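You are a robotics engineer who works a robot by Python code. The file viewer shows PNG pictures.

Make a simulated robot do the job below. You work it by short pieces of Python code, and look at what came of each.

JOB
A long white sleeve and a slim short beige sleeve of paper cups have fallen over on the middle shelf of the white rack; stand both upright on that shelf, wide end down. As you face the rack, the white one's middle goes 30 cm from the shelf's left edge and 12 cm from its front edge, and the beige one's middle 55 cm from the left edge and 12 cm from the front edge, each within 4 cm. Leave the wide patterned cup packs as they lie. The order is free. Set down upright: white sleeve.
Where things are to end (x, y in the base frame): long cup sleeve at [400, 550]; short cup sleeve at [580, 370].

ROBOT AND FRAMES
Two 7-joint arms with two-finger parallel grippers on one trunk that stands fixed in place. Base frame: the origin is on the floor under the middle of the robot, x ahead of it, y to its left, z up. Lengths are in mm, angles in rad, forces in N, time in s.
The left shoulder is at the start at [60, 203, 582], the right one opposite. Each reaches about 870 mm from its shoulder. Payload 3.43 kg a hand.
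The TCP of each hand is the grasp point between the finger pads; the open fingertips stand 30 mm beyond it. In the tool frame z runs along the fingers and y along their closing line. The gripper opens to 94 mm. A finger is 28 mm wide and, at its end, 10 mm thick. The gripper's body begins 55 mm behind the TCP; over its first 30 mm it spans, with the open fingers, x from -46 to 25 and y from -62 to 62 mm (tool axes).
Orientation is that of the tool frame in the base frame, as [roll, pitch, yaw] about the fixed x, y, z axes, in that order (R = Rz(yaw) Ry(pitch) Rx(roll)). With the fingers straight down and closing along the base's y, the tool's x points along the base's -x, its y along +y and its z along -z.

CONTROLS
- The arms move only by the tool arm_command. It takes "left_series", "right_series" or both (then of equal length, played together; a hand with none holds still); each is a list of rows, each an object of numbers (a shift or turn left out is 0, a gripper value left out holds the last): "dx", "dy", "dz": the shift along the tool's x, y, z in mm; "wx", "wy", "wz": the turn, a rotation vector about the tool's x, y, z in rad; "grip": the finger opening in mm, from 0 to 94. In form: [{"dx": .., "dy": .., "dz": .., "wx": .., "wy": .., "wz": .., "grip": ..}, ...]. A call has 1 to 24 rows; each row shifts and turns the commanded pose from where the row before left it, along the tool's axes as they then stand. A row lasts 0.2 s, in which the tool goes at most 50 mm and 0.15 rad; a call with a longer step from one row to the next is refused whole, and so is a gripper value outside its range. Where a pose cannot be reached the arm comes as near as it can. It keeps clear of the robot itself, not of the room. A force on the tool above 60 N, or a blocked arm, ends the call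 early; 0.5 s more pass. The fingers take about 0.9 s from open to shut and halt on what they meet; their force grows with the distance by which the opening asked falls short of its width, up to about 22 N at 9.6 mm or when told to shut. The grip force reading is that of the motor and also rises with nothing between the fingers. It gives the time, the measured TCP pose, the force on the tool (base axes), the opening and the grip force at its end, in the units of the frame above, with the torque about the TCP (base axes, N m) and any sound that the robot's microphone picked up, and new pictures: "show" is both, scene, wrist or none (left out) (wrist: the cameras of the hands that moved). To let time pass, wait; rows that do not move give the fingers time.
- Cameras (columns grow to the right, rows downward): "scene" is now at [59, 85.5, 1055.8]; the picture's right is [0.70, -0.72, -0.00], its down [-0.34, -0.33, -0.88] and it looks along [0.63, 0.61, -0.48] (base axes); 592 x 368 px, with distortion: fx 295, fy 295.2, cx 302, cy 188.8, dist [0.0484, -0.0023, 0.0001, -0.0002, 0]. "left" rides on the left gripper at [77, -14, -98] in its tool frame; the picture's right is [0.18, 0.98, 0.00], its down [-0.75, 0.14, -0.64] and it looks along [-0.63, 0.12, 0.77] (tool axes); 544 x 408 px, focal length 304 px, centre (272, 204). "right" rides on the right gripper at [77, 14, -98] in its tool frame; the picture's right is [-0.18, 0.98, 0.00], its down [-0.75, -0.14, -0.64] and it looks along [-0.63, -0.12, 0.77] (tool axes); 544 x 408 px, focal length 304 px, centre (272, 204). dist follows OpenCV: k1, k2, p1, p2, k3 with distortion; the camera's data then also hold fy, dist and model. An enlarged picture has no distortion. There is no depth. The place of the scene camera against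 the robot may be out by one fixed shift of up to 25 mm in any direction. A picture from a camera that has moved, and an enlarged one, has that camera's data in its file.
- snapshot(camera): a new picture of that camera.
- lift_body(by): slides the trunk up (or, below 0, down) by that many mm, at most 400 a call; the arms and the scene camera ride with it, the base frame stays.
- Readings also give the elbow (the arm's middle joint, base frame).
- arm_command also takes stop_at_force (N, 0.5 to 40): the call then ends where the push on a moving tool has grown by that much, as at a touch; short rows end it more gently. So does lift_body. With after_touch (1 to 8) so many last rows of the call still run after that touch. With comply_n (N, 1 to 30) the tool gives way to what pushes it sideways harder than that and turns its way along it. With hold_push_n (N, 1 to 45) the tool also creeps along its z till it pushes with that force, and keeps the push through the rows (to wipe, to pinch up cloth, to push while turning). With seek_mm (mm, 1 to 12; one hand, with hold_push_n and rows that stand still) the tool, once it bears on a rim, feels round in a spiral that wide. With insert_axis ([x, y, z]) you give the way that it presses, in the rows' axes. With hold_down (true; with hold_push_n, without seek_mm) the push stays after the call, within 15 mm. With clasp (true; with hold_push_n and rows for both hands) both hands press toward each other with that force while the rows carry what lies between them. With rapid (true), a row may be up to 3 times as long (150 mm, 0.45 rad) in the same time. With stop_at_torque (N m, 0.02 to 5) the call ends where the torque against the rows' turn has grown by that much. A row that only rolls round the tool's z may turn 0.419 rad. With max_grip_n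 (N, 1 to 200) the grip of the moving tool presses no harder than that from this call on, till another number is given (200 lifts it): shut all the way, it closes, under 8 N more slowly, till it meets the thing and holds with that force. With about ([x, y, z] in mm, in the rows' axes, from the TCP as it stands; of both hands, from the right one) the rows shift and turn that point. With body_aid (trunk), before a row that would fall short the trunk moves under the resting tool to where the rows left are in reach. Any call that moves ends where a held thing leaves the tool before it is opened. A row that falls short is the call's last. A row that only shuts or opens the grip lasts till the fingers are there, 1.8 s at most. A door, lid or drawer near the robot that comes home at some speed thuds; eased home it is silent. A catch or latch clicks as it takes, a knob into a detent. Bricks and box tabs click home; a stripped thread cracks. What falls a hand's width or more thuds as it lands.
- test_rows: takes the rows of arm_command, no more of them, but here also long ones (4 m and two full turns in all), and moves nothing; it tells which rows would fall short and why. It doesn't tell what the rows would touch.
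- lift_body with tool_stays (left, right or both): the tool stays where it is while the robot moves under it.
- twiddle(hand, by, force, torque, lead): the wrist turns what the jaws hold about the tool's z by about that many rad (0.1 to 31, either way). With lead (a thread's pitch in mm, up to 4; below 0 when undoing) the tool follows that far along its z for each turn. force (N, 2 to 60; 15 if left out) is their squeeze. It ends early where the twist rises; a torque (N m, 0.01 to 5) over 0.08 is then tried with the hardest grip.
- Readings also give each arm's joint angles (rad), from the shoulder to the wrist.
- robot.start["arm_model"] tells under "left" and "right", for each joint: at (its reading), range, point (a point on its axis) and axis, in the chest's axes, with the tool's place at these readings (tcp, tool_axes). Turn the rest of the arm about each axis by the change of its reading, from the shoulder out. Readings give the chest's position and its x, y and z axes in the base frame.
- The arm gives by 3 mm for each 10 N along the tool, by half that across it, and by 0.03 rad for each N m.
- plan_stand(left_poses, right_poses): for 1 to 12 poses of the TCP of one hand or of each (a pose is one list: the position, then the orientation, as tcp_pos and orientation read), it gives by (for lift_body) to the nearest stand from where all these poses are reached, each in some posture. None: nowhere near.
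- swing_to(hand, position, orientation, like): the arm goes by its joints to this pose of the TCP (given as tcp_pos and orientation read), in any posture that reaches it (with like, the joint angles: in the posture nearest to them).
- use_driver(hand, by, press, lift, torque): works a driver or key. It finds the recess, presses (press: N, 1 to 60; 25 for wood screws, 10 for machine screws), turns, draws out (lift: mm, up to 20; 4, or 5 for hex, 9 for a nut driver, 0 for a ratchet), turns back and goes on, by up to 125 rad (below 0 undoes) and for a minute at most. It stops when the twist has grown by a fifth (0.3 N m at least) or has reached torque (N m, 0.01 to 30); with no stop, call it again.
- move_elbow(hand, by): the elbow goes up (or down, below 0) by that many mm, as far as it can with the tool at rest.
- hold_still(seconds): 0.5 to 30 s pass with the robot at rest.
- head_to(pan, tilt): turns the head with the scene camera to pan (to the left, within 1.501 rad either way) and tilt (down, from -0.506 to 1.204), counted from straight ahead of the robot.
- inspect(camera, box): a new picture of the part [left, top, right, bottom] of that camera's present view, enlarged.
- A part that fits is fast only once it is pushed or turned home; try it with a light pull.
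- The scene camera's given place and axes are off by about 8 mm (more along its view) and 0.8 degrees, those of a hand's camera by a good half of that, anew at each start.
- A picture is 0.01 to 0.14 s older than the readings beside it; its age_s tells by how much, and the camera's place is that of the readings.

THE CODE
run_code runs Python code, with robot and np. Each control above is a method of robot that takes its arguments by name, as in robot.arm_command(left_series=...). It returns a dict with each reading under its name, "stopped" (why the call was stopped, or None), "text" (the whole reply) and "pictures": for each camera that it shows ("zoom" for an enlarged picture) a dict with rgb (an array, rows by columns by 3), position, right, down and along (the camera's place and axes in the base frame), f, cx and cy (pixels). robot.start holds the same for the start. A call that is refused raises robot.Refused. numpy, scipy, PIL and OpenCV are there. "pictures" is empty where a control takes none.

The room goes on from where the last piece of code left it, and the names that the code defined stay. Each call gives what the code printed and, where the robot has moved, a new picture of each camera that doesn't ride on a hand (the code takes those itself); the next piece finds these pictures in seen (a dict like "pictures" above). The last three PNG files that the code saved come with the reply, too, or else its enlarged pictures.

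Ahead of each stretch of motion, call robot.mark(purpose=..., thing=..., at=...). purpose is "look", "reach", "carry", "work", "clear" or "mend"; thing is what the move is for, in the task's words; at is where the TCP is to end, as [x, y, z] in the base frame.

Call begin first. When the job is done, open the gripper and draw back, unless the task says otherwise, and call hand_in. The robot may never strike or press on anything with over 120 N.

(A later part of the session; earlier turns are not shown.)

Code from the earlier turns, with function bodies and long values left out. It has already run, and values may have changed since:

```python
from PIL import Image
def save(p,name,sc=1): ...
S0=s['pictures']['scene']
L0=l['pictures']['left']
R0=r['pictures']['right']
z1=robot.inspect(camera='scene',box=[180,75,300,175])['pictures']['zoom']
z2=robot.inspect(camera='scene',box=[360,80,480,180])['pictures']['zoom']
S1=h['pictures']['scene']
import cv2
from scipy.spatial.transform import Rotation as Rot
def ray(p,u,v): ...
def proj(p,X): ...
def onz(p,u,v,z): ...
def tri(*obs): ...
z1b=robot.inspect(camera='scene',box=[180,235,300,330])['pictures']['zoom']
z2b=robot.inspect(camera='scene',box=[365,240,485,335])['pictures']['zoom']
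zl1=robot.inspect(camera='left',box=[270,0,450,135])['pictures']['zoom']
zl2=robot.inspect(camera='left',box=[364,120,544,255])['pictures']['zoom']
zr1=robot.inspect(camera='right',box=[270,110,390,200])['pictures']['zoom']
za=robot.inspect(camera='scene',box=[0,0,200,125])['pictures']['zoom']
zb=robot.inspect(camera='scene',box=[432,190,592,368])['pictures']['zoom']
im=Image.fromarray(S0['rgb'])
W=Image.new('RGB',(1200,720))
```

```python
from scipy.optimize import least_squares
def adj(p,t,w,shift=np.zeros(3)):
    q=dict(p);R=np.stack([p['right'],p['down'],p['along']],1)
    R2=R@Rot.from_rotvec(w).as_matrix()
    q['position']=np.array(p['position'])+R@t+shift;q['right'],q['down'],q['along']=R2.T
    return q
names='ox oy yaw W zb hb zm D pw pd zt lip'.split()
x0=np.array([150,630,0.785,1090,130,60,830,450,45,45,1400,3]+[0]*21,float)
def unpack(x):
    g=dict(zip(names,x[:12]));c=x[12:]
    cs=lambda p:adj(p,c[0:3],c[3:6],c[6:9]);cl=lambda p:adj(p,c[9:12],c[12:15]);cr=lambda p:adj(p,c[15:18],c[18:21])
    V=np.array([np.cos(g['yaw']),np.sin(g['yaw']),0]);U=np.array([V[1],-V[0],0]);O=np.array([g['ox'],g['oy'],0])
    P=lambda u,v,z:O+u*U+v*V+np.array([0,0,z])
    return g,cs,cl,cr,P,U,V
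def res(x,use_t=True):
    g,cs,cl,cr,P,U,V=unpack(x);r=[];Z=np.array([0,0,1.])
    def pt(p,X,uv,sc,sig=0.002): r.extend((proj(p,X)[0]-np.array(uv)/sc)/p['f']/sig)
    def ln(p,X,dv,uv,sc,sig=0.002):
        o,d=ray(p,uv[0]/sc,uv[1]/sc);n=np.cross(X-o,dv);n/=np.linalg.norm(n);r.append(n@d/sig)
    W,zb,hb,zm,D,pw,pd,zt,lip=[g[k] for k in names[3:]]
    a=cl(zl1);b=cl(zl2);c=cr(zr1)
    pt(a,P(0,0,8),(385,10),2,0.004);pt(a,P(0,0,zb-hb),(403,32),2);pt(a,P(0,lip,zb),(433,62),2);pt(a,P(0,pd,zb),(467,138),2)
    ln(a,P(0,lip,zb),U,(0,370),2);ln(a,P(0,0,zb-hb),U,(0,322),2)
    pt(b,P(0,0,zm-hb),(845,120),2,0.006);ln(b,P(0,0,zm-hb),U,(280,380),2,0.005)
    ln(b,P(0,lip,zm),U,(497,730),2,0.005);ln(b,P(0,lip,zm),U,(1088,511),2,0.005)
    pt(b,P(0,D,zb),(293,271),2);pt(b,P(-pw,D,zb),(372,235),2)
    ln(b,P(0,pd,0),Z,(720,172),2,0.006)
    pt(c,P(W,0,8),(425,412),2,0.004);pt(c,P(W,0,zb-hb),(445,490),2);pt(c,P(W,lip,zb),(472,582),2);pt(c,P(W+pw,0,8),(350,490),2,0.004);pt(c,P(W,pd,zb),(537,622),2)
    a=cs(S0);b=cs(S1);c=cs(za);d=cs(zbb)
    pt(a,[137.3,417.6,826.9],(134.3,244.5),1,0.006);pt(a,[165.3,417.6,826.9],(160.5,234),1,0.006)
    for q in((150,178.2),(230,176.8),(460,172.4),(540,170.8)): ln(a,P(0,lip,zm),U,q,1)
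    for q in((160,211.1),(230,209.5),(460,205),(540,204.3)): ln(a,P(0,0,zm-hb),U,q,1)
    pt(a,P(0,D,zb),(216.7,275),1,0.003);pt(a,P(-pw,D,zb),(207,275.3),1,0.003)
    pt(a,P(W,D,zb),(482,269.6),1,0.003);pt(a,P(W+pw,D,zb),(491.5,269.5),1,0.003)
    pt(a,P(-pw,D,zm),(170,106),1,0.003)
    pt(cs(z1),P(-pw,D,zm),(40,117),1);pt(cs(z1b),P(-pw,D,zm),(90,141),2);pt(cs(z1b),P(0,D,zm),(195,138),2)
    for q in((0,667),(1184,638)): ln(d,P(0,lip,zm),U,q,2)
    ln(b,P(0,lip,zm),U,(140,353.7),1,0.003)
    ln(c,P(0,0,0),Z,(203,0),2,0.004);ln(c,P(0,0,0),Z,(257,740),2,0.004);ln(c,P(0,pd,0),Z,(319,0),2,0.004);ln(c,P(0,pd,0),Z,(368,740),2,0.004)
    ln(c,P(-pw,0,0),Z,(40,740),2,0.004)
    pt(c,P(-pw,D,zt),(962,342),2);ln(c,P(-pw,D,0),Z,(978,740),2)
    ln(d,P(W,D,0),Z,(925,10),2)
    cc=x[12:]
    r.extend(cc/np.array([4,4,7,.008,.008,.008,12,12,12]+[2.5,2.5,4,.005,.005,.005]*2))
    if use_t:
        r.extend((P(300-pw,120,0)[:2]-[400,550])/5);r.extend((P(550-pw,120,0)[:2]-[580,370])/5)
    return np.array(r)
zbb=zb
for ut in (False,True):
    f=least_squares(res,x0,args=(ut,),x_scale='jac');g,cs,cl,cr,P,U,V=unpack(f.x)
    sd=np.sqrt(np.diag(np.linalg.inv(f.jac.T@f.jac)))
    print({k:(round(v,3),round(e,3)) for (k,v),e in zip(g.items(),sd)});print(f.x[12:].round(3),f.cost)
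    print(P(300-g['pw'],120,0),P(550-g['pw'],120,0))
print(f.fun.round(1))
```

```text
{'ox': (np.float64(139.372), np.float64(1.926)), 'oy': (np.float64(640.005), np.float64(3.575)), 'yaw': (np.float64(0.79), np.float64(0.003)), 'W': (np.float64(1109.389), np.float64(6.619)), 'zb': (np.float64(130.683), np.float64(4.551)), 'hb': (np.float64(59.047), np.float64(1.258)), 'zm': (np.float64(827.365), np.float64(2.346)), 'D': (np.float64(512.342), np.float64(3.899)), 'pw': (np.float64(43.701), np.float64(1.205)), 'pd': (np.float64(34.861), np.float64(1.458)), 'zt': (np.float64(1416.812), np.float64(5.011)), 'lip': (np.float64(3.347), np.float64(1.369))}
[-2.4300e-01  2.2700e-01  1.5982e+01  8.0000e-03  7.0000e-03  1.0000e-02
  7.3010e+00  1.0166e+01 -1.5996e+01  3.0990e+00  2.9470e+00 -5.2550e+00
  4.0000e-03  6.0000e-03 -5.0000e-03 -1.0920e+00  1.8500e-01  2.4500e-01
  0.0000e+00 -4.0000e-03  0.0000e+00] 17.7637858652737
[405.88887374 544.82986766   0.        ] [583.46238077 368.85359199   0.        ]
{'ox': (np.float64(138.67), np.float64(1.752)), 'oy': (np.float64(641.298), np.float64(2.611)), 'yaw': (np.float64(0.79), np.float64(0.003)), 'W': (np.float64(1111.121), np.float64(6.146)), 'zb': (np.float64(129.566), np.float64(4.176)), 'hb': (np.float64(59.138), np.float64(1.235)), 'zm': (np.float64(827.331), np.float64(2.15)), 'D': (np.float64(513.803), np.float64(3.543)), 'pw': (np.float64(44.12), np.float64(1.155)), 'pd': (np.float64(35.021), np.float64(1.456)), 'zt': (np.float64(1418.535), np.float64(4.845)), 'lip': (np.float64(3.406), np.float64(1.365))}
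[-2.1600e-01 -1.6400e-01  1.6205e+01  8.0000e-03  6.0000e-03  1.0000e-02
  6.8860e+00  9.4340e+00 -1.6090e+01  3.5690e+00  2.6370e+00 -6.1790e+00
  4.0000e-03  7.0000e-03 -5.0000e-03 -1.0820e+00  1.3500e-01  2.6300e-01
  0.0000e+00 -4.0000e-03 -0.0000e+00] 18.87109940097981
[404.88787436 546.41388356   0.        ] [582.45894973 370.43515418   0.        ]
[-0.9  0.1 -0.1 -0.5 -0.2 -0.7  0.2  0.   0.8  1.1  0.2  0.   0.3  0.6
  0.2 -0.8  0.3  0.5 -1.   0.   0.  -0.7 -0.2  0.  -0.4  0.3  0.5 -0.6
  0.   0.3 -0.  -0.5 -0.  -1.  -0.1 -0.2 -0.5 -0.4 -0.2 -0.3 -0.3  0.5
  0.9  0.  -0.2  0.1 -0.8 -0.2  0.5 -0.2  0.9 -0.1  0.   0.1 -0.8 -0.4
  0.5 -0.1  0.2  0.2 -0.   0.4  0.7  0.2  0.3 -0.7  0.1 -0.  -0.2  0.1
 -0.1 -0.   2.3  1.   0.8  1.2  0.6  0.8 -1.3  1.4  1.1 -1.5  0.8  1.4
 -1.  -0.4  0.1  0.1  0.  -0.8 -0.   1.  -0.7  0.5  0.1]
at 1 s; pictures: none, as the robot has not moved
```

```python
ZM=g['zm'];Z=np.array([0,0,1.])
def circ(c,a,R,n=120):
    a=a/np.linalg.norm(a);e1=np.cross(a,Z if abs(a[2])<0.9 else [1,0,0]);e1/=np.linalg.norm(e1);e2=np.cross(a,e1)
    t=np.linspace(0,2*np.pi,n,endpoint=False)[:,None];return c+R*(np.cos(t)*e1+np.sin(t)*e2)
def sd_hull(pts,q):
    h=cv2.convexHull((pts*10).astype(np.float32));return [cv2.pointPolygonTest(h,(float(a*10),float(b*10)),True)/10 for a,b in q]
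def rings(x):
    tx,ty,ya,L,Lk,R,r=x[:7];a=np.array([np.cos(ya),np.sin(ya),0]);T=np.array([tx,ty,ZM+R])
    return circ(T,a,r),circ(T+a*Lk,a,R),circ(T+a*L,a,R)
def sres(x,obs):
    c0,c1,c2=rings(x);r=[]
    for p,sc,tip,sil,mid in obs:
        if tip:r+=sd_hull(proj(p,c0),np.array(tip)/sc)
        r+=sd_hull(proj(p,np.vstack([c0,c1,c2])),np.array(sil)/sc)
        if mid:r+=list(0.5*np.array(sd_hull(proj(p,c1),np.array(mid)/sc)))
    return np.array(r)
obsW=[(cs(z1b),2,[(780,470),(867,560),(740,691),(657,600),(690,512),(830,645)],[(415,47),(350,75),(308,150),(325,215),(430,385),(540,560),(620,622),(480,68),(600,175),(750,325),(815,430)],[(660,305),(570,352),(522,440)]),
      (cs(z1),1,[(378,210),(422,255),(370,307),(327,262)],[(192,57),(146,105),(160,72),(158,140),(220,208),(280,268),(222,66),(290,110),(360,158)],[])]
obsB=[(cs(z2b),2,[(830,439),(928,540),(810,668),(708,560),(745,472),(895,625)],[(375,97),(300,128),(258,215),(280,295),(400,405),(525,522),(640,590),(435,112),(560,192),(690,268),(800,372)],[(620,256),(530,298),(482,400)]),
      (cs(z2),1,[(405,190),(446,230),(380,293),(342,255)],[(215,68),(170,90),(152,135),(165,172),(220,215),(270,252),(240,73),(300,103),(355,129)],[])]
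SL={}
for nm,obs,x0 in(('W',obsW,[360,520,1.1,330,60,32,22]),('B',obsB,[600,260,0.75,220,70,32,24])):
    ff=least_squares(sres,x0,args=(obs,),diff_step=1e-3,x_scale=[1,1,.003,3,3,.5,.5]);SL[nm]=ff.x
    print(nm,ff.x.round(3),np.abs(ff.fun).max().round(2))
    x=ff.x;a=np.array([np.cos(x[2]),np.sin(x[2]),0]);T=np.array([x[0],x[1],0])
    for X in (T,T+a*x[3]/2,T+a*x[3]): print(X.round(0),((X-P(0,0,0))@U+g['pw']).round(0),((X-P(0,0,0))@V).round(0))
d=cs(zbb)
for q in((730,258),(915,305),(1030,375),(1184,437)):
    X=onz(d,q[0]/2,q[1]/2,ZM+15);print(X.round(0),((X-P(0,0,0))@U+g['pw']).round(0),((X-P(0,0,0))@V).round(0))
```

```text
W [373.964 485.344   1.24  353.698  71.469  34.771  22.913] 1.85
[374. 485.   0.] 321.0 55.0
[431. 653.   0.] 244.0 214.0
[489. 820.   0.] 167.0 373.0
B [577.73  256.521   0.886 207.092  73.419  35.244  23.961] 1.16
[578. 257.   0.] 627.0 36.0
[643. 337.   0.] 617.0 139.0
[709. 417.   0.] 607.0 242.0
[1086.  304.  842.] 954.0 427.0
[1043.  199.  842.] 998.0 322.0
[940. 141. 842.] 965.0 209.0
[887.  85. 842.] 967.0 132.0
at 1 s; pictures: none, as the robot has not moved
```

```python
def grasp_pose(x,sdist,theta,phi=0,short=8,flip=False):
    a=np.array([np.cos(x[2]),np.sin(x[2]),0]);C=np.array([x[0],x[1],ZM+x[5]])+a*sdist
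    th=np.radians(theta);z=np.cos(th)*a-np.sin(th)*Z;xx=-np.sin(th)*a-np.cos(th)*Z
    if flip:xx=-xx
    R=np.stack([xx,np.cross(z,xx),z],1);R=Rot.from_rotvec(a*np.radians(phi)).as_matrix()@R
    p=C-R[:,2]*short
    return p,R,R.T@a,R.T@(C+a*(x[3]-sdist)-p)   # axis and base centre in tool frame
def place_pose(at,bt,xy,psi,h=0):
    zt=np.array([0,0,1.]);e=zt-at*(at@zt);e/=np.linalg.norm(e)
    A=np.stack([at,e,np.cross(at,e)],1);ps=np.radians(psi);E=np.array([np.cos(ps),np.sin(ps),0])
    R=np.stack([-Z,E,np.cross(-Z,E)],1)@A.T
    return np.array([xy[0],xy[1],ZM+h])-R@bt,R
def pose6(p,R): return [float(v) for v in list(p)+list(Rot.from_matrix(R).as_euler('xyz'))]
TW=[402,548];TB=[581,370]
for nm,sd_,th,ph,fl,T,psi in(('W',170,75,0,False,TW,35),('W',150,75,0,False,TW,35),('W',150,72,5,False,TW,35),('W',130,75,0,False,TW,35),('B',92,75,0,True,TB,18),('B',92,70,-5,True,TB,18),('B',92,70,-5,False,TB,18),('B',92,65,-5,False,TB,18)):
    p,R,at,bt=grasp_pose(SL[nm],sd_,th,ph,8,fl);q,Q=place_pose(at,bt,T,psi)
    w=p-R[:,2]*205
    o=robot.plan_stand(left_poses=[pose6(p,R),pose6(p-R[:,2]*70,R),pose6(q,Q)])
    print(nm,sd_,th,ph,p.round(),w.round(),np.linalg.norm(w-[60,203,695]).round(),np.linalg.norm(w-R[:,2]*70-[60,203,695]).round(),q.round(),o['text'])
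```

```text
W 170 75 0 [428. 644. 870.] [ 411.  594. 1068.] 644.0 673.0 [ 396.  544. 1013.] by: None
W 150 75 0 [422. 625. 870.] [ 405.  575. 1068.] 630.0 659.0 [ 396.  544. 1033.] by: None
W 150 72 5 [422. 625. 870.] [ 418.  559. 1064.] 625.0 654.0 [ 396.  544. 1034.] by: None
W 130 75 0 [415. 606. 870.] [ 398.  556. 1068.] 615.0 646.0 [ 396.  544. 1053.] by: None
B 92 75 0 [635. 326. 870.] [ 601.  285. 1068.] 662.0 692.0 [574. 368. 944.] by: None
B 92 70 -5 [634. 326. 870.] [ 576.  282. 1062.] 638.0 662.0 [574. 368. 945.] by: None
B 92 70 -5 [634. 326. 870.] [ 576.  282. 1062.] 638.0 662.0 [574. 368. 945.] by: None
B 92 65 -5 [633. 326. 870.] [ 566.  269. 1055.] 624.0 644.0 [574. 368. 946.] by: None
at 1 s; pictures: scene
```

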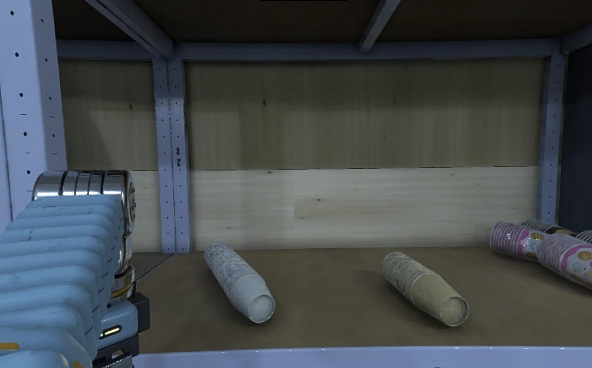

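```python
AM=robot.start['arm_model']
class Arm:
    def __init__(s,side):
        m=AM[side];s.q0=np.array(m['at']);s.rg=np.array(m['range']);s.pt=np.array(m['point']);s.ax=np.array(m['axis']);s.ax/=np.linalg.norm(s.ax,axis=1)[:,None]
        s.tcp=np.array(m['tcp']);s.R=np.array(m['tool_axes']).T
    def fk(s,q,cz):
        R=np.array(robot.start['chest axes']).T;t=np.array([0.6,0.6,cz]);pts=[];axs=[]
        Rs=Rot.from_rotvec(s.ax*(np.array(q)-s.q0)[:,None]).as_matrix()
        for i in range(7):
            pts.append(R@s.pt[i]+t);axs.append(R@s.ax[i]);t=R@(s.pt[i]-Rs[i]@s.pt[i])+t;R=R@Rs[i]
        return R@s.tcp+t,R@s.R,np.array(pts),np.array(axs)
    def ik(s,p,R,q,cz,it=80,mg=0.03):
        q=np.array(q,float)
        for _ in range(it):
            p1,R1,pts,axs=s.fk(q,cz);e=np.r_[(p-p1)/300,Rot.from_matrix(R@R1.T).as_rotvec()]
            if np.linalg.norm(e)<1e-4:break
            J=np.vstack([np.cross(axs,p1-pts).T/300,axs.T]);free=np.ones(7)
            for k in range(3):
                Jf=J*free;dq=Jf.T@np.linalg.solve(Jf@Jf.T+1e-3*np.eye(6),e)
                bad=((q<=s.rg[:,0]+mg+1e-9)&(dq<0))|((q>=s.rg[:,1]-mg-1e-9)&(dq>0))
                if not bad.any():break
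                free[bad]=0
            dq*=min(1,0.15/np.abs(dq).max());q=np.clip(q+dq,s.rg[:,0]+mg,s.rg[:,1]-mg)
        return q,np.linalg.norm(e[:3])*300,np.linalg.norm(e[3:])
AL=Arm('left');AR=Arm('right')
for j4 in (0.035,0.2,0.3,0.4,0.6,0.8):
    q=AL.q0.copy();q[3]=j4;_,_,pts,_=AL.fk(q,580.3);print(j4,np.linalg.norm(pts[5]-pts[1]))
np.set_printoptions(suppress=True,precision=3,linewidth=160)
CZ=693.3
for nm,sd_,th,ph,fl,T,psi in(('W',170,75,0,False,TW,35),('W',150,75,0,False,TW,35),('W',150,68,0,False,TW,35),('W',130,75,0,False,TW,35),('B',92,75,0,False,TB,18),('B',92,70,-5,True,TB,18),('B',92,70,-5,False,TB,18),('B',92,65,-5,False,TB,18)):
    p,R,at,bt=grasp_pose(SL[nm],sd_,th,ph,8,fl);q,Q=place_pose(at,bt,T,psi)
    print(nm,sd_,th,ph,fl)
    for a,b in((p,R),(p-R[:,2]*60,R),(q,Q)):
        qq,e1,e2=AL.ik(a,b,AL.q0,CZ);print('   ',qq,round(e1,1),round(e2,3),AL.fk(qq,CZ)[2][3].round(),robot.plan_stand(left_poses=[pose6(a,b)])['text'])
```

```text
0.035 661.1983326183572
0.2 664.0184408087862
0.3 663.532641259453
0.4 661.3909325784339
0.6 652.1654471162735
0.8 636.434615391348
W 170 75 0 False
    [ 0.993  0.458  0.874  0.704 -0.921  1.734  0.661] 0.0 0.0 [178. 427. 929.] by: None
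    [ 0.658  0.565  0.81   0.221 -1.173  1.977  0.467] 5.1 0.005 [238. 396. 918.] by: None
    [ 0.408 -0.429 -0.027  1.796 -0.733  0.338 -2.722] 0.0 0.0 [ -41.  275. 1016.] by: 100.0
W 150 75 0 False
    [ 1.1    0.387  0.953  0.865 -0.877  1.689  0.731] 0.0 0.0 [154. 421. 945.] by: None
    [ 0.872  0.448  0.958  0.548 -1.059  1.922  0.641] 0.0 0.0 [190. 409. 939.] by: None
    [ 0.396 -0.418 -0.016  1.727 -0.68   0.397 -2.779] 0.0 0.0 [ -38.  278. 1017.] by: 100.0
W 150 68 0 False
    [ 1.252  0.306  1.058  1.057 -0.905  1.529  0.805] 0.0 0.0 [128. 412. 961.] by: 100.0
    [ 1.159  0.318  1.14   0.894 -0.999  1.721  0.78 ] 0.0 0.0 [139. 406. 962.] by: None
    [ 0.427 -0.377  0.019  1.615 -0.524  0.576 -2.923] 0.0 0.0 [ -24.  281. 1020.] by: 100.0
W 130 75 0 False
    [ 1.204  0.328  1.039  0.992 -0.841  1.653  0.786] 0.0 0.0 [135. 414. 957.] by: 100.0
    [ 1.022  0.371  1.067  0.742 -0.985  1.876  0.738] 0.0 0.0 [161. 408. 953.] by: None
    [ 0.393 -0.404  0.001  1.653 -0.633  0.456 -2.83 ] 0.0 0.0 [ -34.  280. 1018.] by: 100.0
B 92 75 0 False
    [ 2.221 -0.777  1.567  1.201  0.388  1.296  0.42 ] 59.8 0.151 [235. 128. 982.] by: None
    [ 2.221 -0.772  1.488  0.976  0.439  1.444  0.411] 55.2 0.25 [233. 132. 984.] by: None
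    [ 1.435 -0.324  1.17   1.848 -1.242  0.053 -1.928] 0.0 0.0 [  80.  223. 1038.] by: 100.0
B 92 70 -5 True
    [ 0.316  0.741  1.129  0.774 -1.351  1.793 -2.06 ] 0.0 0.0 [301. 328. 907.] by: None
    [ 0.102  0.755  1.102  0.478 -1.468  1.935 -2.204] 0.0 0.0 [309. 278. 921.] by: None
    [ 1.608 -0.458  1.201  1.78   0.658  0.199 -0.58 ] 0.0 0.0 [  99.  181. 1036.] by: 100.0
B 92 70 -5 False
    [ 2.221 -0.774  1.557  1.199  0.436  1.209  0.416] 40.9 0.134 [234. 129. 983.] by: None
    [ 2.221 -0.691  1.621  1.014  0.315  1.35   0.501] 36.8 0.163 [222. 150. 994.] by: None
    [ 1.106 -0.149  1.016  1.78  -1.108  0.31  -2.194] 0.0 0.0 [  73.  281. 1030.] by: 100.0
B 92 65 -5 False
    [ 2.221 -0.817  1.514  1.18   0.468  1.162  0.403] 32.3 0.137 [240. 119. 977.] by: None
    [ 2.221 -0.698  1.652  1.032  0.25   1.306  0.539] 24.5 0.108 [224. 147. 993.] by: None
    [ 0.965 -0.09   0.936  1.705 -0.952  0.456 -2.387] 0.0 0.0 [  79.  298. 1026.] by: 100.0
at 1 s; pictures: scene
```

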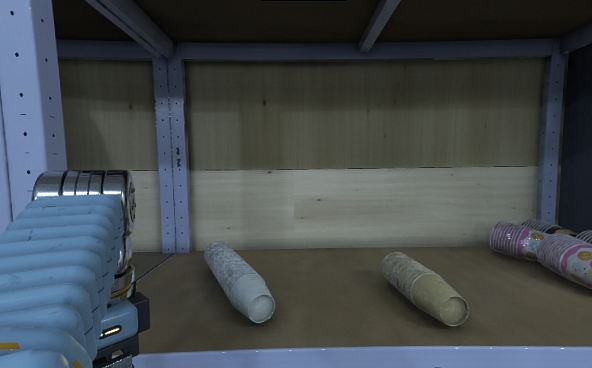

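```python
robot.mark(purpose='reach',thing='long white sleeve',at=[151,474,969])
o=robot.lift_body(by=112)
h=robot.head_to(pan=0.72,tilt=0.45)
S2=h['pictures']['scene'];print(h['text']);cur=h
from PIL import ImageDraw
def overlay(p,q,sets,name,sc=2):
    im=Image.fromarray(p['rgb']).resize((p['rgb'].shape[1]*sc,p['rgb'].shape[0]*sc),Image.LANCZOS);d=ImageDraw.Draw(im)
    for X in sets:
        for u,v in proj(q,X)*sc: d.ellipse([u-1,v-1,u+1,v+1],fill=(255,0,0))
    im.save(name)
overlay(S2,cs(S2),[c[::4] for n in 'WB' for c in rings(SL[n])]+[[P(u,3,ZM) for u in range(0,1000,20)]],'a.png')
```

```text
clock: 4.4
left_tcp_pos: [151.4, 473.7, 965.8]
left_orientation: [-3.14, -0.004, 3.141]
left_force: [0.2, -0.8, -0.1]
left_torque: [-0.01, -0.03, 0.01]
left_grip_width: 93.9
left_finger_force: 0.0
left_joint angles: [1.353, -0.449, 0.202, 1.365, -0.056, 1.894, -1.182]
left_elbow: [41.5, 204.9, 1039.1]
right_tcp_pos: [423.9, -203.4, 969.2]
right_orientation: [-3.141, -0.002, -3.141]
right_force: [0.0, -0.2, 0.2]
right_torque: [-0.01, 0.0, 0.02]
right_grip_width: 94.3
right_finger_force: 0.1
right_joint angles: [-0.11, 0.218, 0.429, 1.08, -0.431, 2.012, 0.38]
right_elbow: [163.1, -291.8, 1009.8]
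trunk travel left (down, up): [-249.0, 1.0]
chest position: [1.3, -0.3, 692.1]
chest axes: [[1.0, 0.0, -0.0013], [0.0, 1.0, -0.0003], [0.0013, 0.0003, 1.0]]
head pan, tilt: [0.723, 0.449]
at 4 s; pictures: scene, a.png
```

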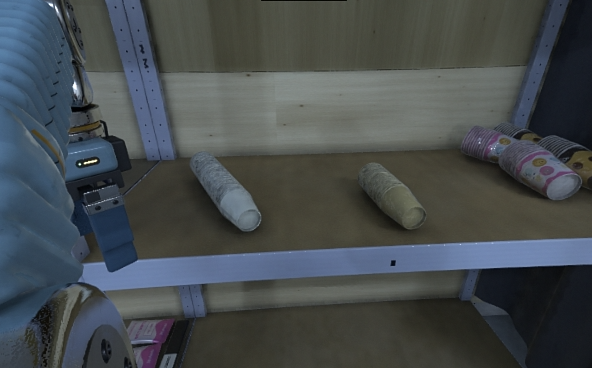

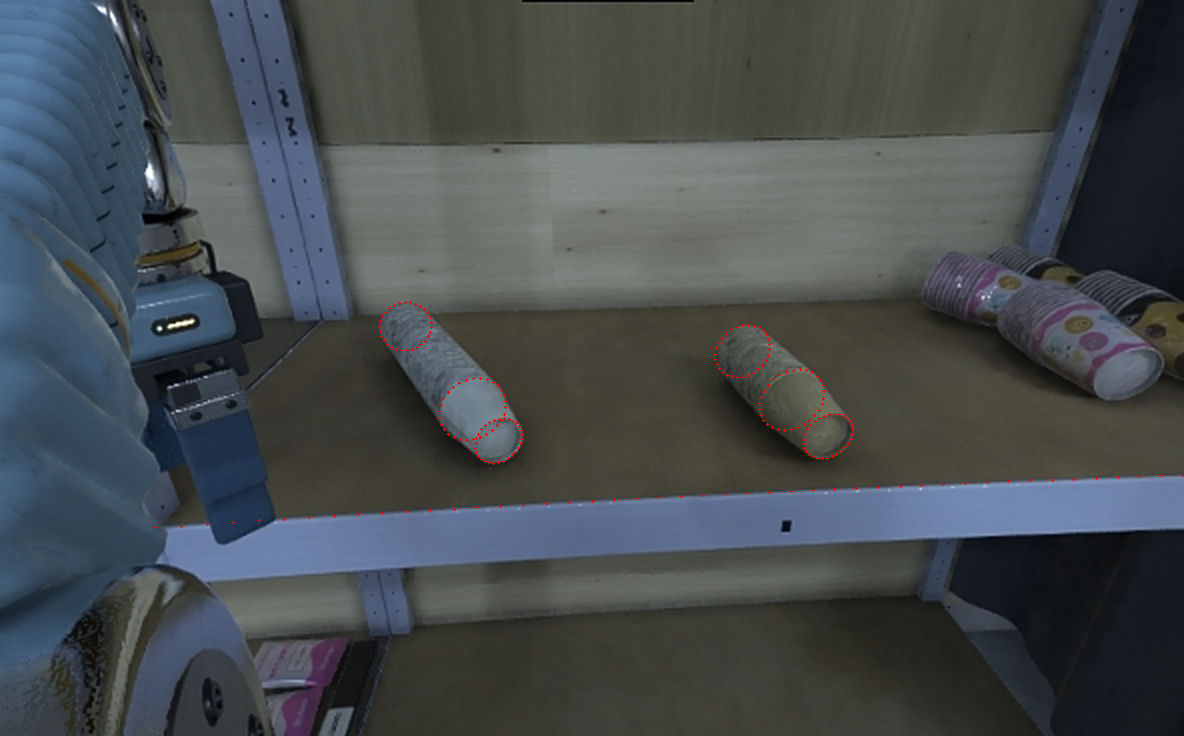

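```python
from scipy.spatial.transform import Slerp
CZ=692.1
def getpose(o,side='left'): return np.array(o[side+'_tcp_pos'],float),Rot.from_euler('xyz',o[side+'_orientation']).as_matrix()
def mkrows(p,R,poses,grips=None):
    rows=[]
    for i,(q,Q) in enumerate(poses):
        d=R.T@(q-p);w=Rot.from_matrix(R.T@Q).as_rotvec()
        row=dict(dx=float(d[0]),dy=float(d[1]),dz=float(d[2]),wx=float(w[0]),wy=float(w[1]),wz=float(w[2]))
        if grips is not None and grips[i] is not None: row['grip']=float(grips[i])
        rows.append(row);p,R=q,Q
    return rows
def rint(R,Q,t): return R@Rot.from_rotvec(Rot.from_matrix(R.T@Q).as_rotvec()*t).as_matrix()
p0,R0_=getpose(cur)
for sd_,th,psi in((170,72,30),(160,72,30),(150,72,30),(160,70,15)):
    x=SL['W'];a=np.array([np.cos(x[2]),np.sin(x[2]),0])
    p,R,at,bt=grasp_pose(x,sd_,th,0,10,False);q,Q=place_pose(at,bt,TW,psi)
    pre=p-a*55+Z*55
    poses=[(pre,R),(p,R),(p-a*45+Z*50,R)]
    for t in (.25,.5,.75,1): poses.append(((p-a*45+Z*50)*(1-t)+(q+Z*30)*t,rint(R,Q,t)))
    poses+=[(q,Q),(q-Q[:,2]*90,Q)]
    o=robot.test_rows(left_series=mkrows(p0,R0_,poses));print(sd_,th,psi,np.degrees(Rot.from_matrix(R.T@Q).magnitude()),o['text'])
print(o.keys())
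```

```text
170 72 30 151.27666563055635 every row is in reach
160 72 30 151.27666563055635 every row is in reach
150 72 30 151.27666563055635 every row is in reach
160 70 15 141.17694203583955 every row is in reach
dict_keys(['stopped', 'text', 'every row is in reach', 'pictures'])
at 4 s; pictures: scene
```

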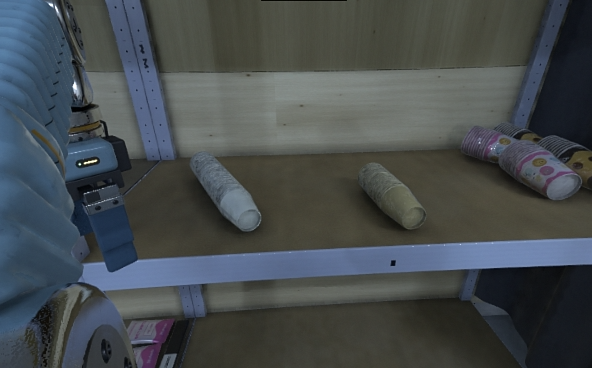

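```python
for sd_,th,ph,psi in((100,72,0,10),(95,72,-5,10),(92,68,-6,10)):
    x=SL['B'];a=np.array([np.cos(x[2]),np.sin(x[2]),0])
    p,R,at,bt=grasp_pose(x,sd_,th,ph,10,False);q,Q=place_pose(at,bt,TB,psi)
    pre=p-a*55+Z*55
    poses=[(pre,R),(p,R),(p-a*45+Z*50,R)]
    for t in (.25,.5,.75,1): poses.append(((p-a*45+Z*50)*(1-t)+(q+Z*30)*t,rint(R,Q,t)))
    poses+=[(q,Q),(q-Q[:,2]*90,Q)]
    o=robot.test_rows(left_series=mkrows(p0,R0_,poses));print(sd_,th,psi,np.degrees(Rot.from_matrix(R.T@Q).magnitude()),o['text'])
zz=robot.inspect(camera='scene',box=[40,100,200,280])['pictures']['zoom'];save(zz,'a.png',2)
```

```text
100 72 10 151.48547393839476 left hand would fall short: row 3 (row 3: the arm is stretched; short by 9.0 mm and 0.0 rad; another posture of the arm reaches the last pose; with body_aid the robot looks for a place from which the rows are in reach)
95 72 10 148.08143767203413 every row is in reach
92 68 10 147.40454277348954 every row is in reach
at 4 s; pictures: scene, a.png
```

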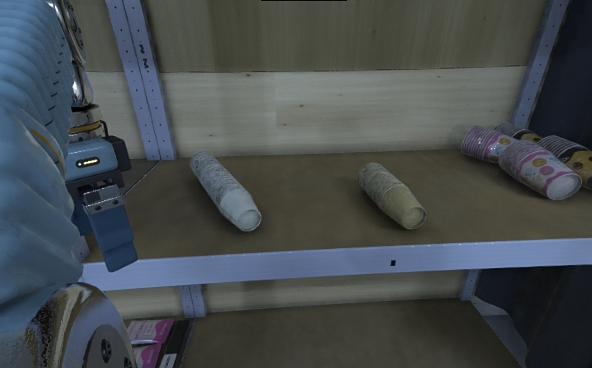

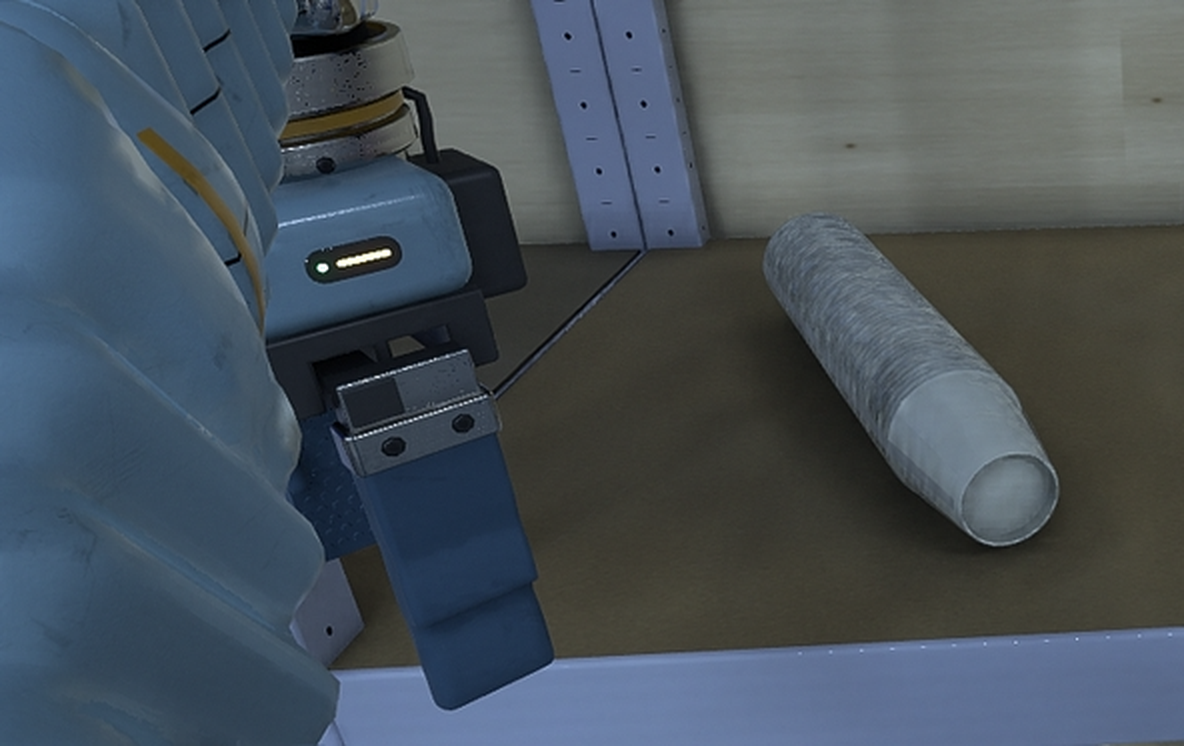

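```python
from math import comb
def bez(C,t):
    n=len(C)-1;return sum(comb(n,i)*(1-t)**(n-i)*t**i*np.array(c,float) for i,c in enumerate(C))
def ease(n,k=2.5,ein=True,eout=True):
    i=np.arange(n)+0.5;w=np.ones(n)
    if ein:w=np.minimum(w,i/k+0.1)
    if eout:w=np.minimum(w,(n-i)/k+0.1)
    return np.cumsum(w)/w.sum()
def brief(o):
    print({k:o[k] for k in('stopped','clock','left_tcp_pos','left_orientation','left_force','left_torque','left_grip_width','left_finger_force','left_joint angles','left_elbow','chest position')},[ (k,o[k]) for k in o if 'sound' in k or 'short' in k])
def go(poses,grips=None,start=None,**kw):
    global cur
    p,R=start if start is not None else getpose(cur);rows=mkrows(p,R,poses,grips)
    t=robot.test_rows(left_series=rows)
    if not t.get('every row is in reach'): print(t['text']);raise Exception('not reachable')
    cur=robot.arm_command(left_series=rows,**kw);brief(cur)
    p,R=getpose(cur);print('err',p-poses[-1][0],Rot.from_matrix(R@poses[-1][1].T).as_rotvec());return cur
x=SL['W'];a=np.array([np.cos(x[2]),np.sin(x[2]),0])
pg,Rg,at,bt=grasp_pose(x,170,72,0,8,False)
pre=pg-a*70+Z*70
p0,R0_=getpose(cur)
C=[p0,p0+[110,0,8],pre-a*70+Z*35,pre]
poses=[(bez(C,t),rint(R0_,Rg,t)) for t in ease(12)]
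robot.mark(purpose='reach',thing='long white sleeve',at=[float(v) for v in pg])
o=go(poses,show='both')
L1=o['pictures']['left'];overlay(L1,cl(L1),[c[::3] for c in rings(x)]+[circ(np.array([x[0],x[1],ZM+x[5]])+a*k,a,x[5],40) for k in(120,170)],'a.png')
zz=robot.inspect(camera='scene',box=[150,80,330,260])['pictures']['zoom'];save(zz,'b.png',2)
```

```text
every row is in reach
Traceback (most recent call last):
  File "code14", line 25, in <module>
    o=go(poses,show='both')
  File "code14", line 15, in go
    if not t.get('every row is in reach'): print(t['text']);raise Exception('not reachable')
                                                            ^^^^^^^^^^^^^^^^^^^^^^^^^^^^^^^^
Exception: not reachable
at 4 s; pictures: scene
```

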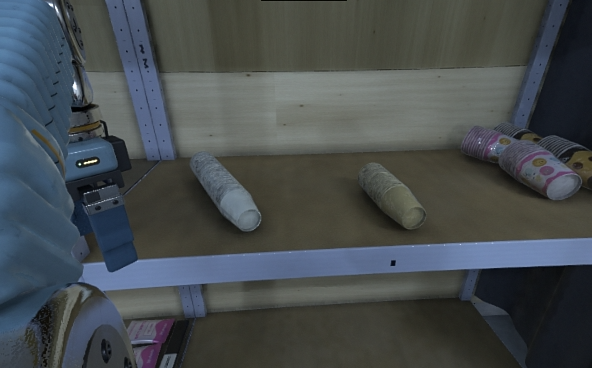

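```python
def go(poses,grips=None,start=None,**kw):
    global cur
    p,R=start if start is not None else getpose(cur);rows=mkrows(p,R,poses,grips)
    t=robot.test_rows(left_series=rows)
    if not t['text'].startswith('every row is in reach'): print(t['text']);raise Exception('not reachable')
    cur=robot.arm_command(left_series=rows,**kw);brief(cur)
    extra=[k for k in cur if k not in robot.start];print([(k,cur[k]) for k in extra])
    p,R=getpose(cur);print('err',p-poses[-1][0],Rot.from_matrix(R@poses[-1][1].T).as_rotvec());return cur
robot.mark(purpose='reach',thing='long white sleeve',at=[float(v) for v in pg])
o=go(poses,show='both')
L1=o['pictures']['left'];overlay(L1,cl(L1),[c[::3] for c in rings(x)]+[circ(np.array([x[0],x[1],ZM+x[5]])+a*k,a,x[5],40) for k in(120,170)],'a.png')
zz=robot.inspect(camera='scene',box=[150,80,330,260])['pictures']['zoom'];save(zz,'b.png',2)
```

```text
{'stopped': None, 'clock': 7.3, 'left_tcp_pos': [404.6, 578.6, 941.8], 'left_orientation': [-3.137, 0.319, -1.899], 'left_force': [0.1, -0.1, -0.2], 'left_torque': [-0.03, -0.01, 0.02], 'left_grip_width': 93.9, 'left_finger_force': 0.0, 'left_joint angles': [1.138, 0.309, 1.192, 0.845, -0.991, 1.84, 0.787], 'left_elbow': [139.4, 401.5, 964.8], 'chest position': [1.7, 0.3, 693.3]} []
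[("left joints allow a turn about the tool's z of", [3.84, -2.269])]
err [-1.003  1.002  2.089] [ 0.003 -0.006  0.001]
at 7 s; pictures: scene, a.png, b.png
```

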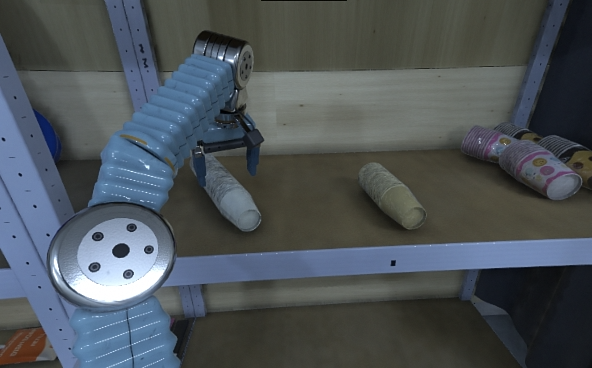

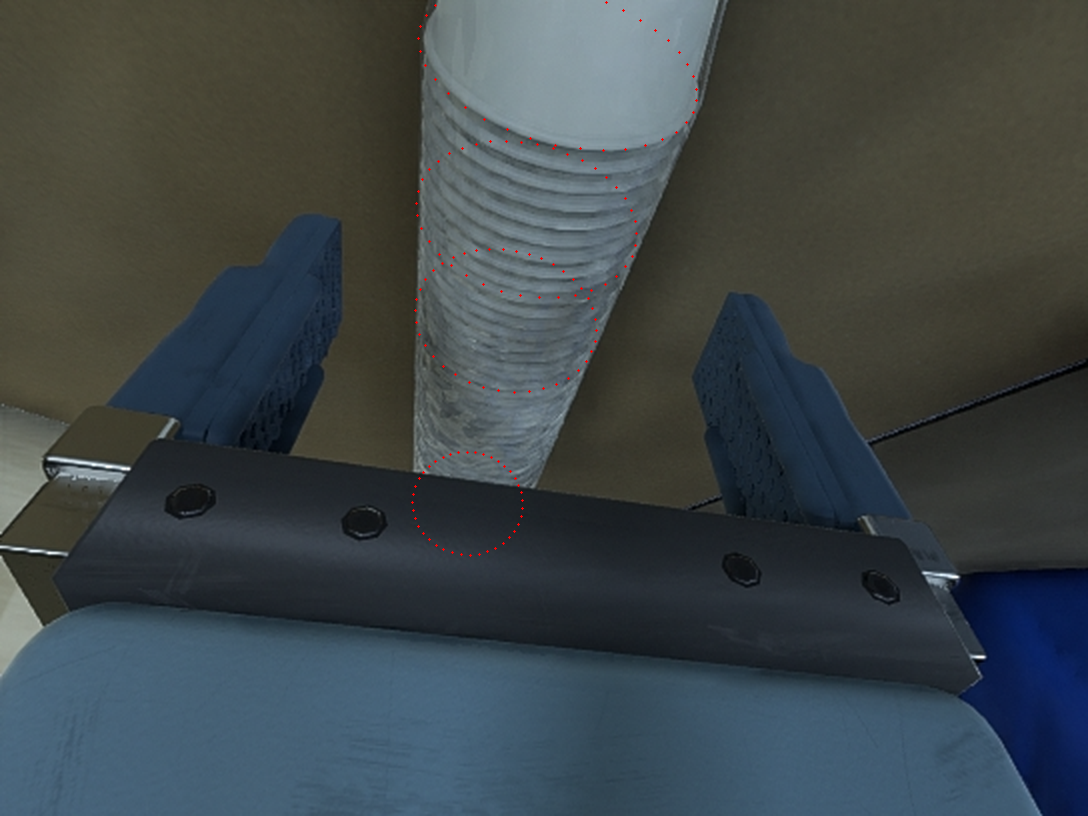

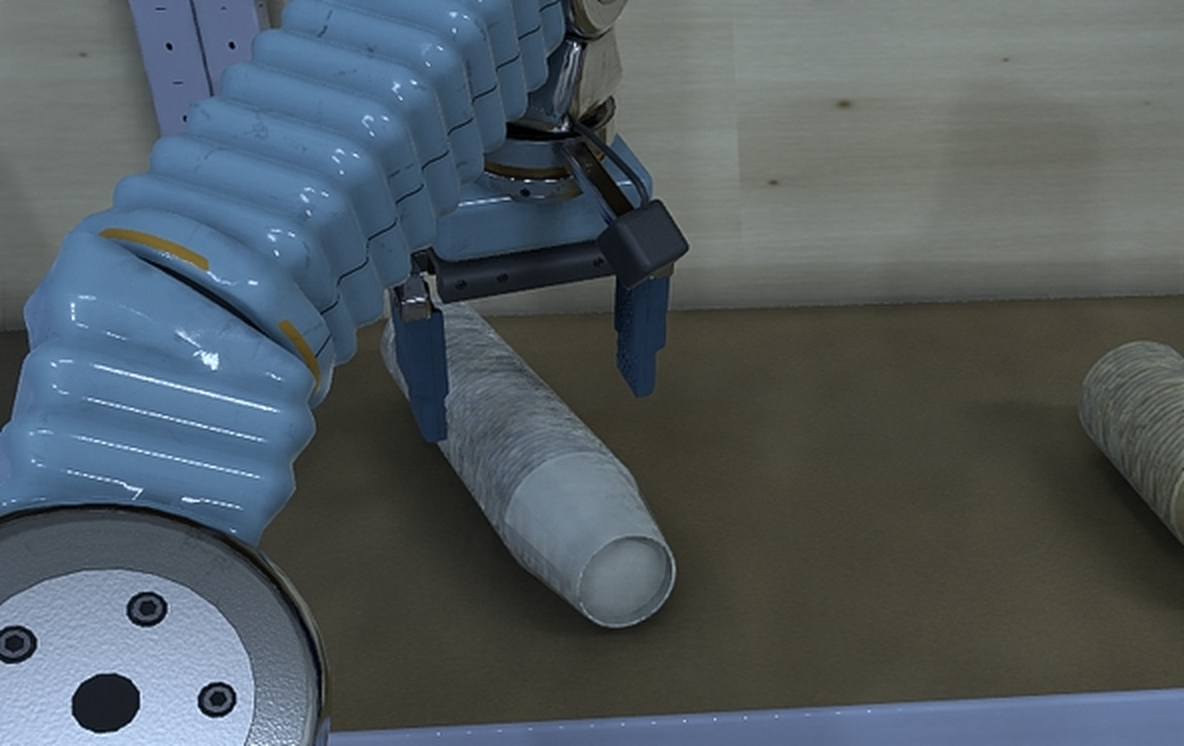

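```python
p0,R0_=getpose(cur)
print(proj(cl(L1),[p0+R0_@np.array([sx*14,sy*47,30]) for sy in(-1,1) for sx in (1,-1)])*2)
poses=[(bez([p0,pg-a*20+Z*35,pg],t),rint(R0_,Rg,t)) for t in ease(7)]
robot.mark(purpose='reach',thing='long white sleeve',at=[float(v) for v in pg])
o=go(poses+[poses[-1]],grips=[None]*7+[50],show='wrist')
L2=o['pictures']['left'];overlay(L2,cl(L2),[circ(np.array([x[0],x[1],ZM+x[5]])+a*k,a,x[5],40) for k in(120,170,220)],'a.png')
zz=robot.inspect(camera='scene',box=[150,110,300,250])['pictures']['zoom'];save(zz,'b.png',2)
```

```text
[[334.826 224.792]
 [337.194 327.909]
 [725.251 295.437]
 [686.532 383.853]]
{'stopped': None, 'clock': 10.8, 'left_tcp_pos': [427.5, 643.7, 870.9], 'left_orientation': [3.138, 0.31, -1.901], 'left_force': [-1.0, -0.4, -2.3], 'left_torque': [-0.01, 0.01, 0.03], 'left_grip_width': 72.3, 'left_finger_force': 22.1, 'left_joint angles': [1.148, 0.468, 1.168, 0.808, -1.084, 1.731, 0.738], 'left_elbow': [158.5, 435.3, 928.5], 'chest position': [1.8, 0.5, 693.3]} []
[("left joints allow a turn about the tool's z of", [3.665, -2.269])]
err [-0.811 -0.112  1.189] [-0.003  0.005  0.001]
at 11 s; pictures: scene, a.png, b.png
```

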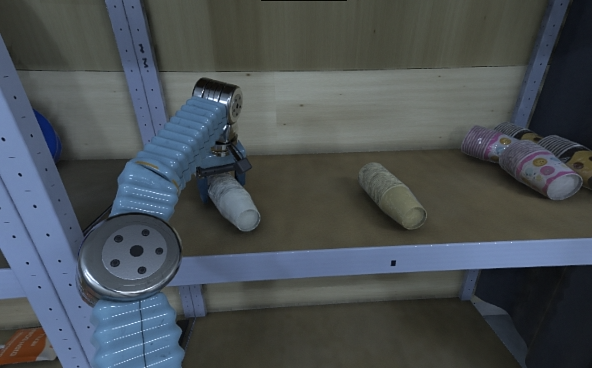

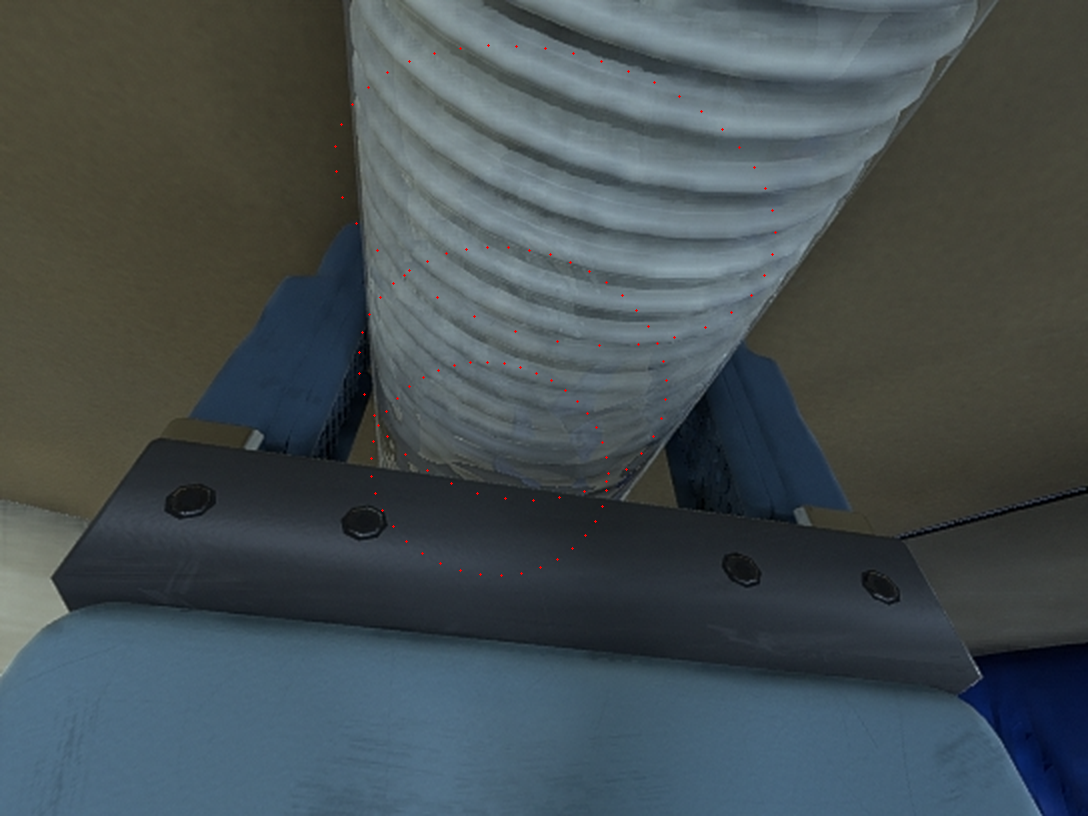

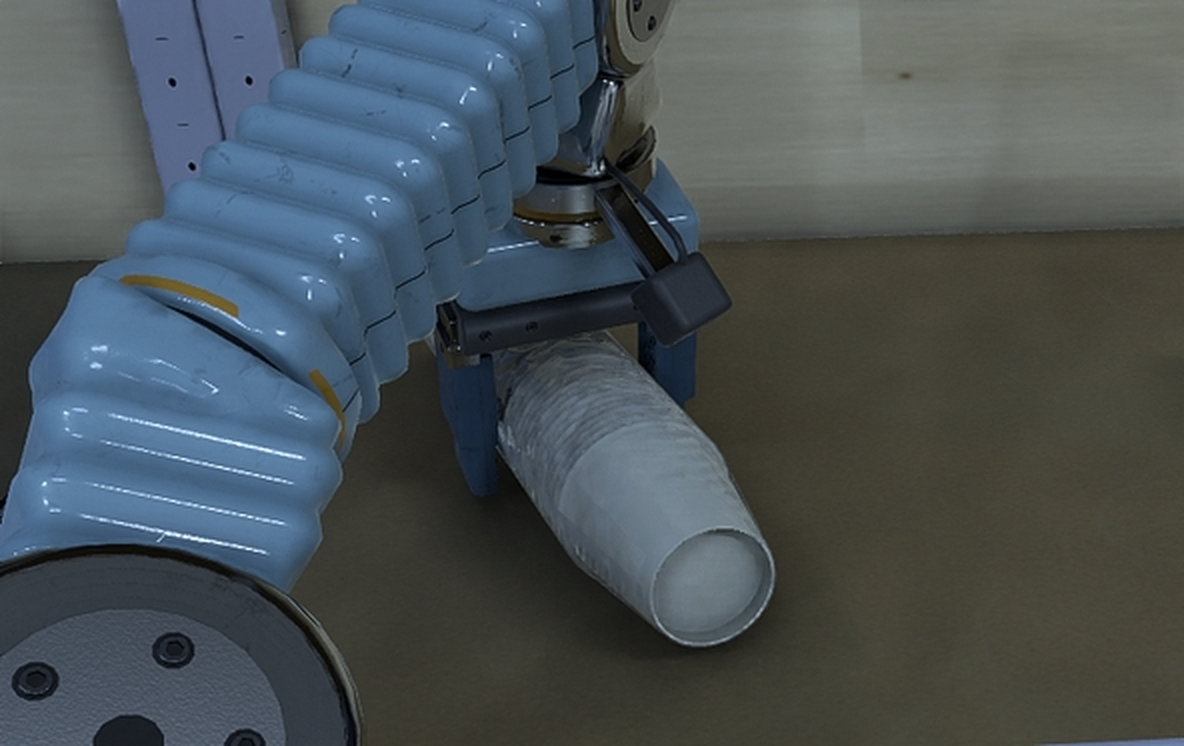

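```python
pG,RG=getpose(cur)
def inhand(x,pG,RG):
    a=np.array([np.cos(x[2]),np.sin(x[2]),0]);T=np.array([x[0],x[1],ZM+x[5]+1])
    at=RG.T@a;at[1]=0;at/=np.linalg.norm(at)
    bt=RG.T@(T+a*x[3]-pG);bt[1]=0
    return at,bt
at,bt=inhand(x,pG,RG);print(at,bt)
def held(p,R,x,at,bt,n=60):
    b=p+R@bt;d=R@at
    return circ(b-d*x[3],d,x[6],n),circ(b-d*(x[3]-x[4]),d,x[5]+1,n),circ(b,d,x[5]+1,n)
q,Q=place_pose(at,bt,TW,25,25)
n=24
tp=ease(n,2.5);tr=np.r_[0,0,ease(n-2,2.5)]
C=[pG,pG+Z*95-a*55,np.array([400,545,1025]),q]
poses=[(bez(C,t),rint(RG,Q,u)) for t,u in zip(tp,tr)]
def check(poses,x,at,bt):
    qq=np.array(cur['left_joint angles']);pp,RR=getpose(cur)
    for p,R in poses:
        H=np.vstack(held(p,R,x,at,bt));qq,e1,e2=AL.ik(p,R,qq,693);pts=AL.fk(qq,693)[2]
        print(p.round(),'step',round(np.linalg.norm(p-pp)),round(Rot.from_matrix(RR.T@R).magnitude(),3),'low',round(H[:,2].min()-ZM),'post',round(np.linalg.norm(H[:,:2]-P(0,35,0)[:2],axis=1).min()),'TW',round(np.linalg.norm(H[:,:2]-TW,axis=1).min()),'reach',round(np.linalg.norm(pts[5]-pts[1])),qq.round(2),round(e1,1));pp,RR=p,R
    print(robot.test_rows(left_series=mkrows(*getpose(cur),poses))['text'])
check(poses,x,at,bt)
```

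```text
[-0.952  0.     0.305] [-175.269    0.      64.328]
[427. 642. 875.] step 4 0.0 low 4 post 224 TW 1 reach 637 [ 1.13  0.47  1.16  0.79 -1.09  1.74  0.74] 0.0
[425. 637. 884.] step 10 0.0 low 13 post 225 TW 4 reach 638 [ 1.11  0.46  1.16  0.78 -1.1   1.76  0.73] 0.0
[423. 630. 896.] step 14 0.039 low 23 post 229 TW 11 reach 641 [ 1.09  0.46  1.16  0.74 -1.09  1.79  0.76] 0.0
[421. 623. 908.] step 14 0.09 low 29 post 238 TW 17 reach 645 [ 1.08  0.45  1.17  0.7  -1.06  1.82  0.81] 0.0
[419. 616. 919.] step 13 0.129 low 32 post 248 TW 23 reach 648 [ 1.09  0.44  1.19  0.66 -1.01  1.84  0.91] 0.0
[417. 610. 930.] step 13 0.129 low 33 post 259 TW 28 reach 650 [ 1.11  0.43  1.22  0.64 -0.95  1.84  1.01] 0.0
[415. 603. 940.] step 12 0.129 low 33 post 249 TW 33 reach 650 [ 1.15  0.41  1.25  0.64 -0.88  1.83  1.12] 0.0
[413. 597. 950.] step 12 0.129 low 32 post 231 TW 37 reach 648 [ 1.22  0.39  1.29  0.66 -0.79  1.8   1.24] 0.0
[411. 591. 960.] step 11 0.129 low 30 post 214 TW 40 reach 645 [ 1.31  0.36  1.34  0.7  -0.7   1.75  1.35] 0.0
[409. 585. 969.] step 11 0.129 low 28 post 198 TW 42 reach 641 [ 1.43  0.32  1.4   0.75 -0.59  1.68  1.46] 0.0
[408. 580. 977.] step 10 0.129 low 25 post 184 TW 43 reach 635 [ 1.58  0.28  1.47  0.82 -0.48  1.6   1.55] 0.0
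[406. 575. 985.] step 10 0.129 low 22 post 172 TW 42 reach 628 [ 1.77  0.24  1.56  0.89 -0.35  1.51  1.63] 0.0
[405. 570. 993.] step 9 0.129 low 19 post 163 TW 40 reach 619 [ 2.03  0.2   1.72  0.96 -0.23  1.41  1.7 ] 0.0
[ 404.  566. 1000.] step 8 0.129 low 16 post 157 TW 36 reach 610 [ 2.22  0.24  1.97  1.04 -0.27  1.34  1.85] 0.0
[ 402.  561. 1006.] step 8 0.129 low 14 post 154 TW 32 reach 599 [ 2.22  0.35  2.14  1.11 -0.45  1.28  2.07] 0.0
[ 401.  558. 1012.] step 7 0.129 low 12 post 155 TW 26 reach 588 [ 2.22  0.43  2.26  1.19 -0.59  1.23  2.27] 0.0
[ 400.  554. 1018.] step 6 0.129 low 11 post 159 TW 19 reach 577 [ 2.22  0.49  2.35  1.26 -0.7   1.18  2.46] 0.0
[ 399.  552. 1023.] step 6 0.129 low 11 post 166 TW 11 reach 565 [ 2.22  0.54  2.41  1.33 -0.81  1.13  2.65] 0.0
[ 398.  549. 1027.] step 5 0.129 low 11 post 175 TW 3 reach 553 [ 2.22  0.58  2.47  1.4  -0.92  1.08  2.85] 0.0
[ 397.  547. 1031.] step 4 0.129 low 13 post 187 TW 6 reach 549 [ 2.22  0.59  2.48  1.42 -0.96  1.05  2.97] 5.9
[ 396.  546. 1034.] step 4 0.129 low 16 post 200 TW 2 reach 562 [ 2.22  0.56  2.43  1.35 -0.89  1.01  2.97] 23.0
[ 396.  545. 1037.] step 3 0.129 low 20 post 215 TW 6 reach 575 [ 2.22  0.51  2.37  1.27 -0.8   0.98  2.97] 41.0
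[ 395.  545. 1038.] step 2 0.09 low 23 post 226 TW 18 reach 585 [ 2.22  0.46  2.3   1.21 -0.72  0.95  2.97] 54.6
[ 395.  545. 1039.] step 1 0.039 low 25 post 231 TW 23 reach 590 [ 2.22  0.43  2.27  1.18 -0.67  0.93  2.97] 60.7
every row is in reach
at 11 s; pictures: scene
```

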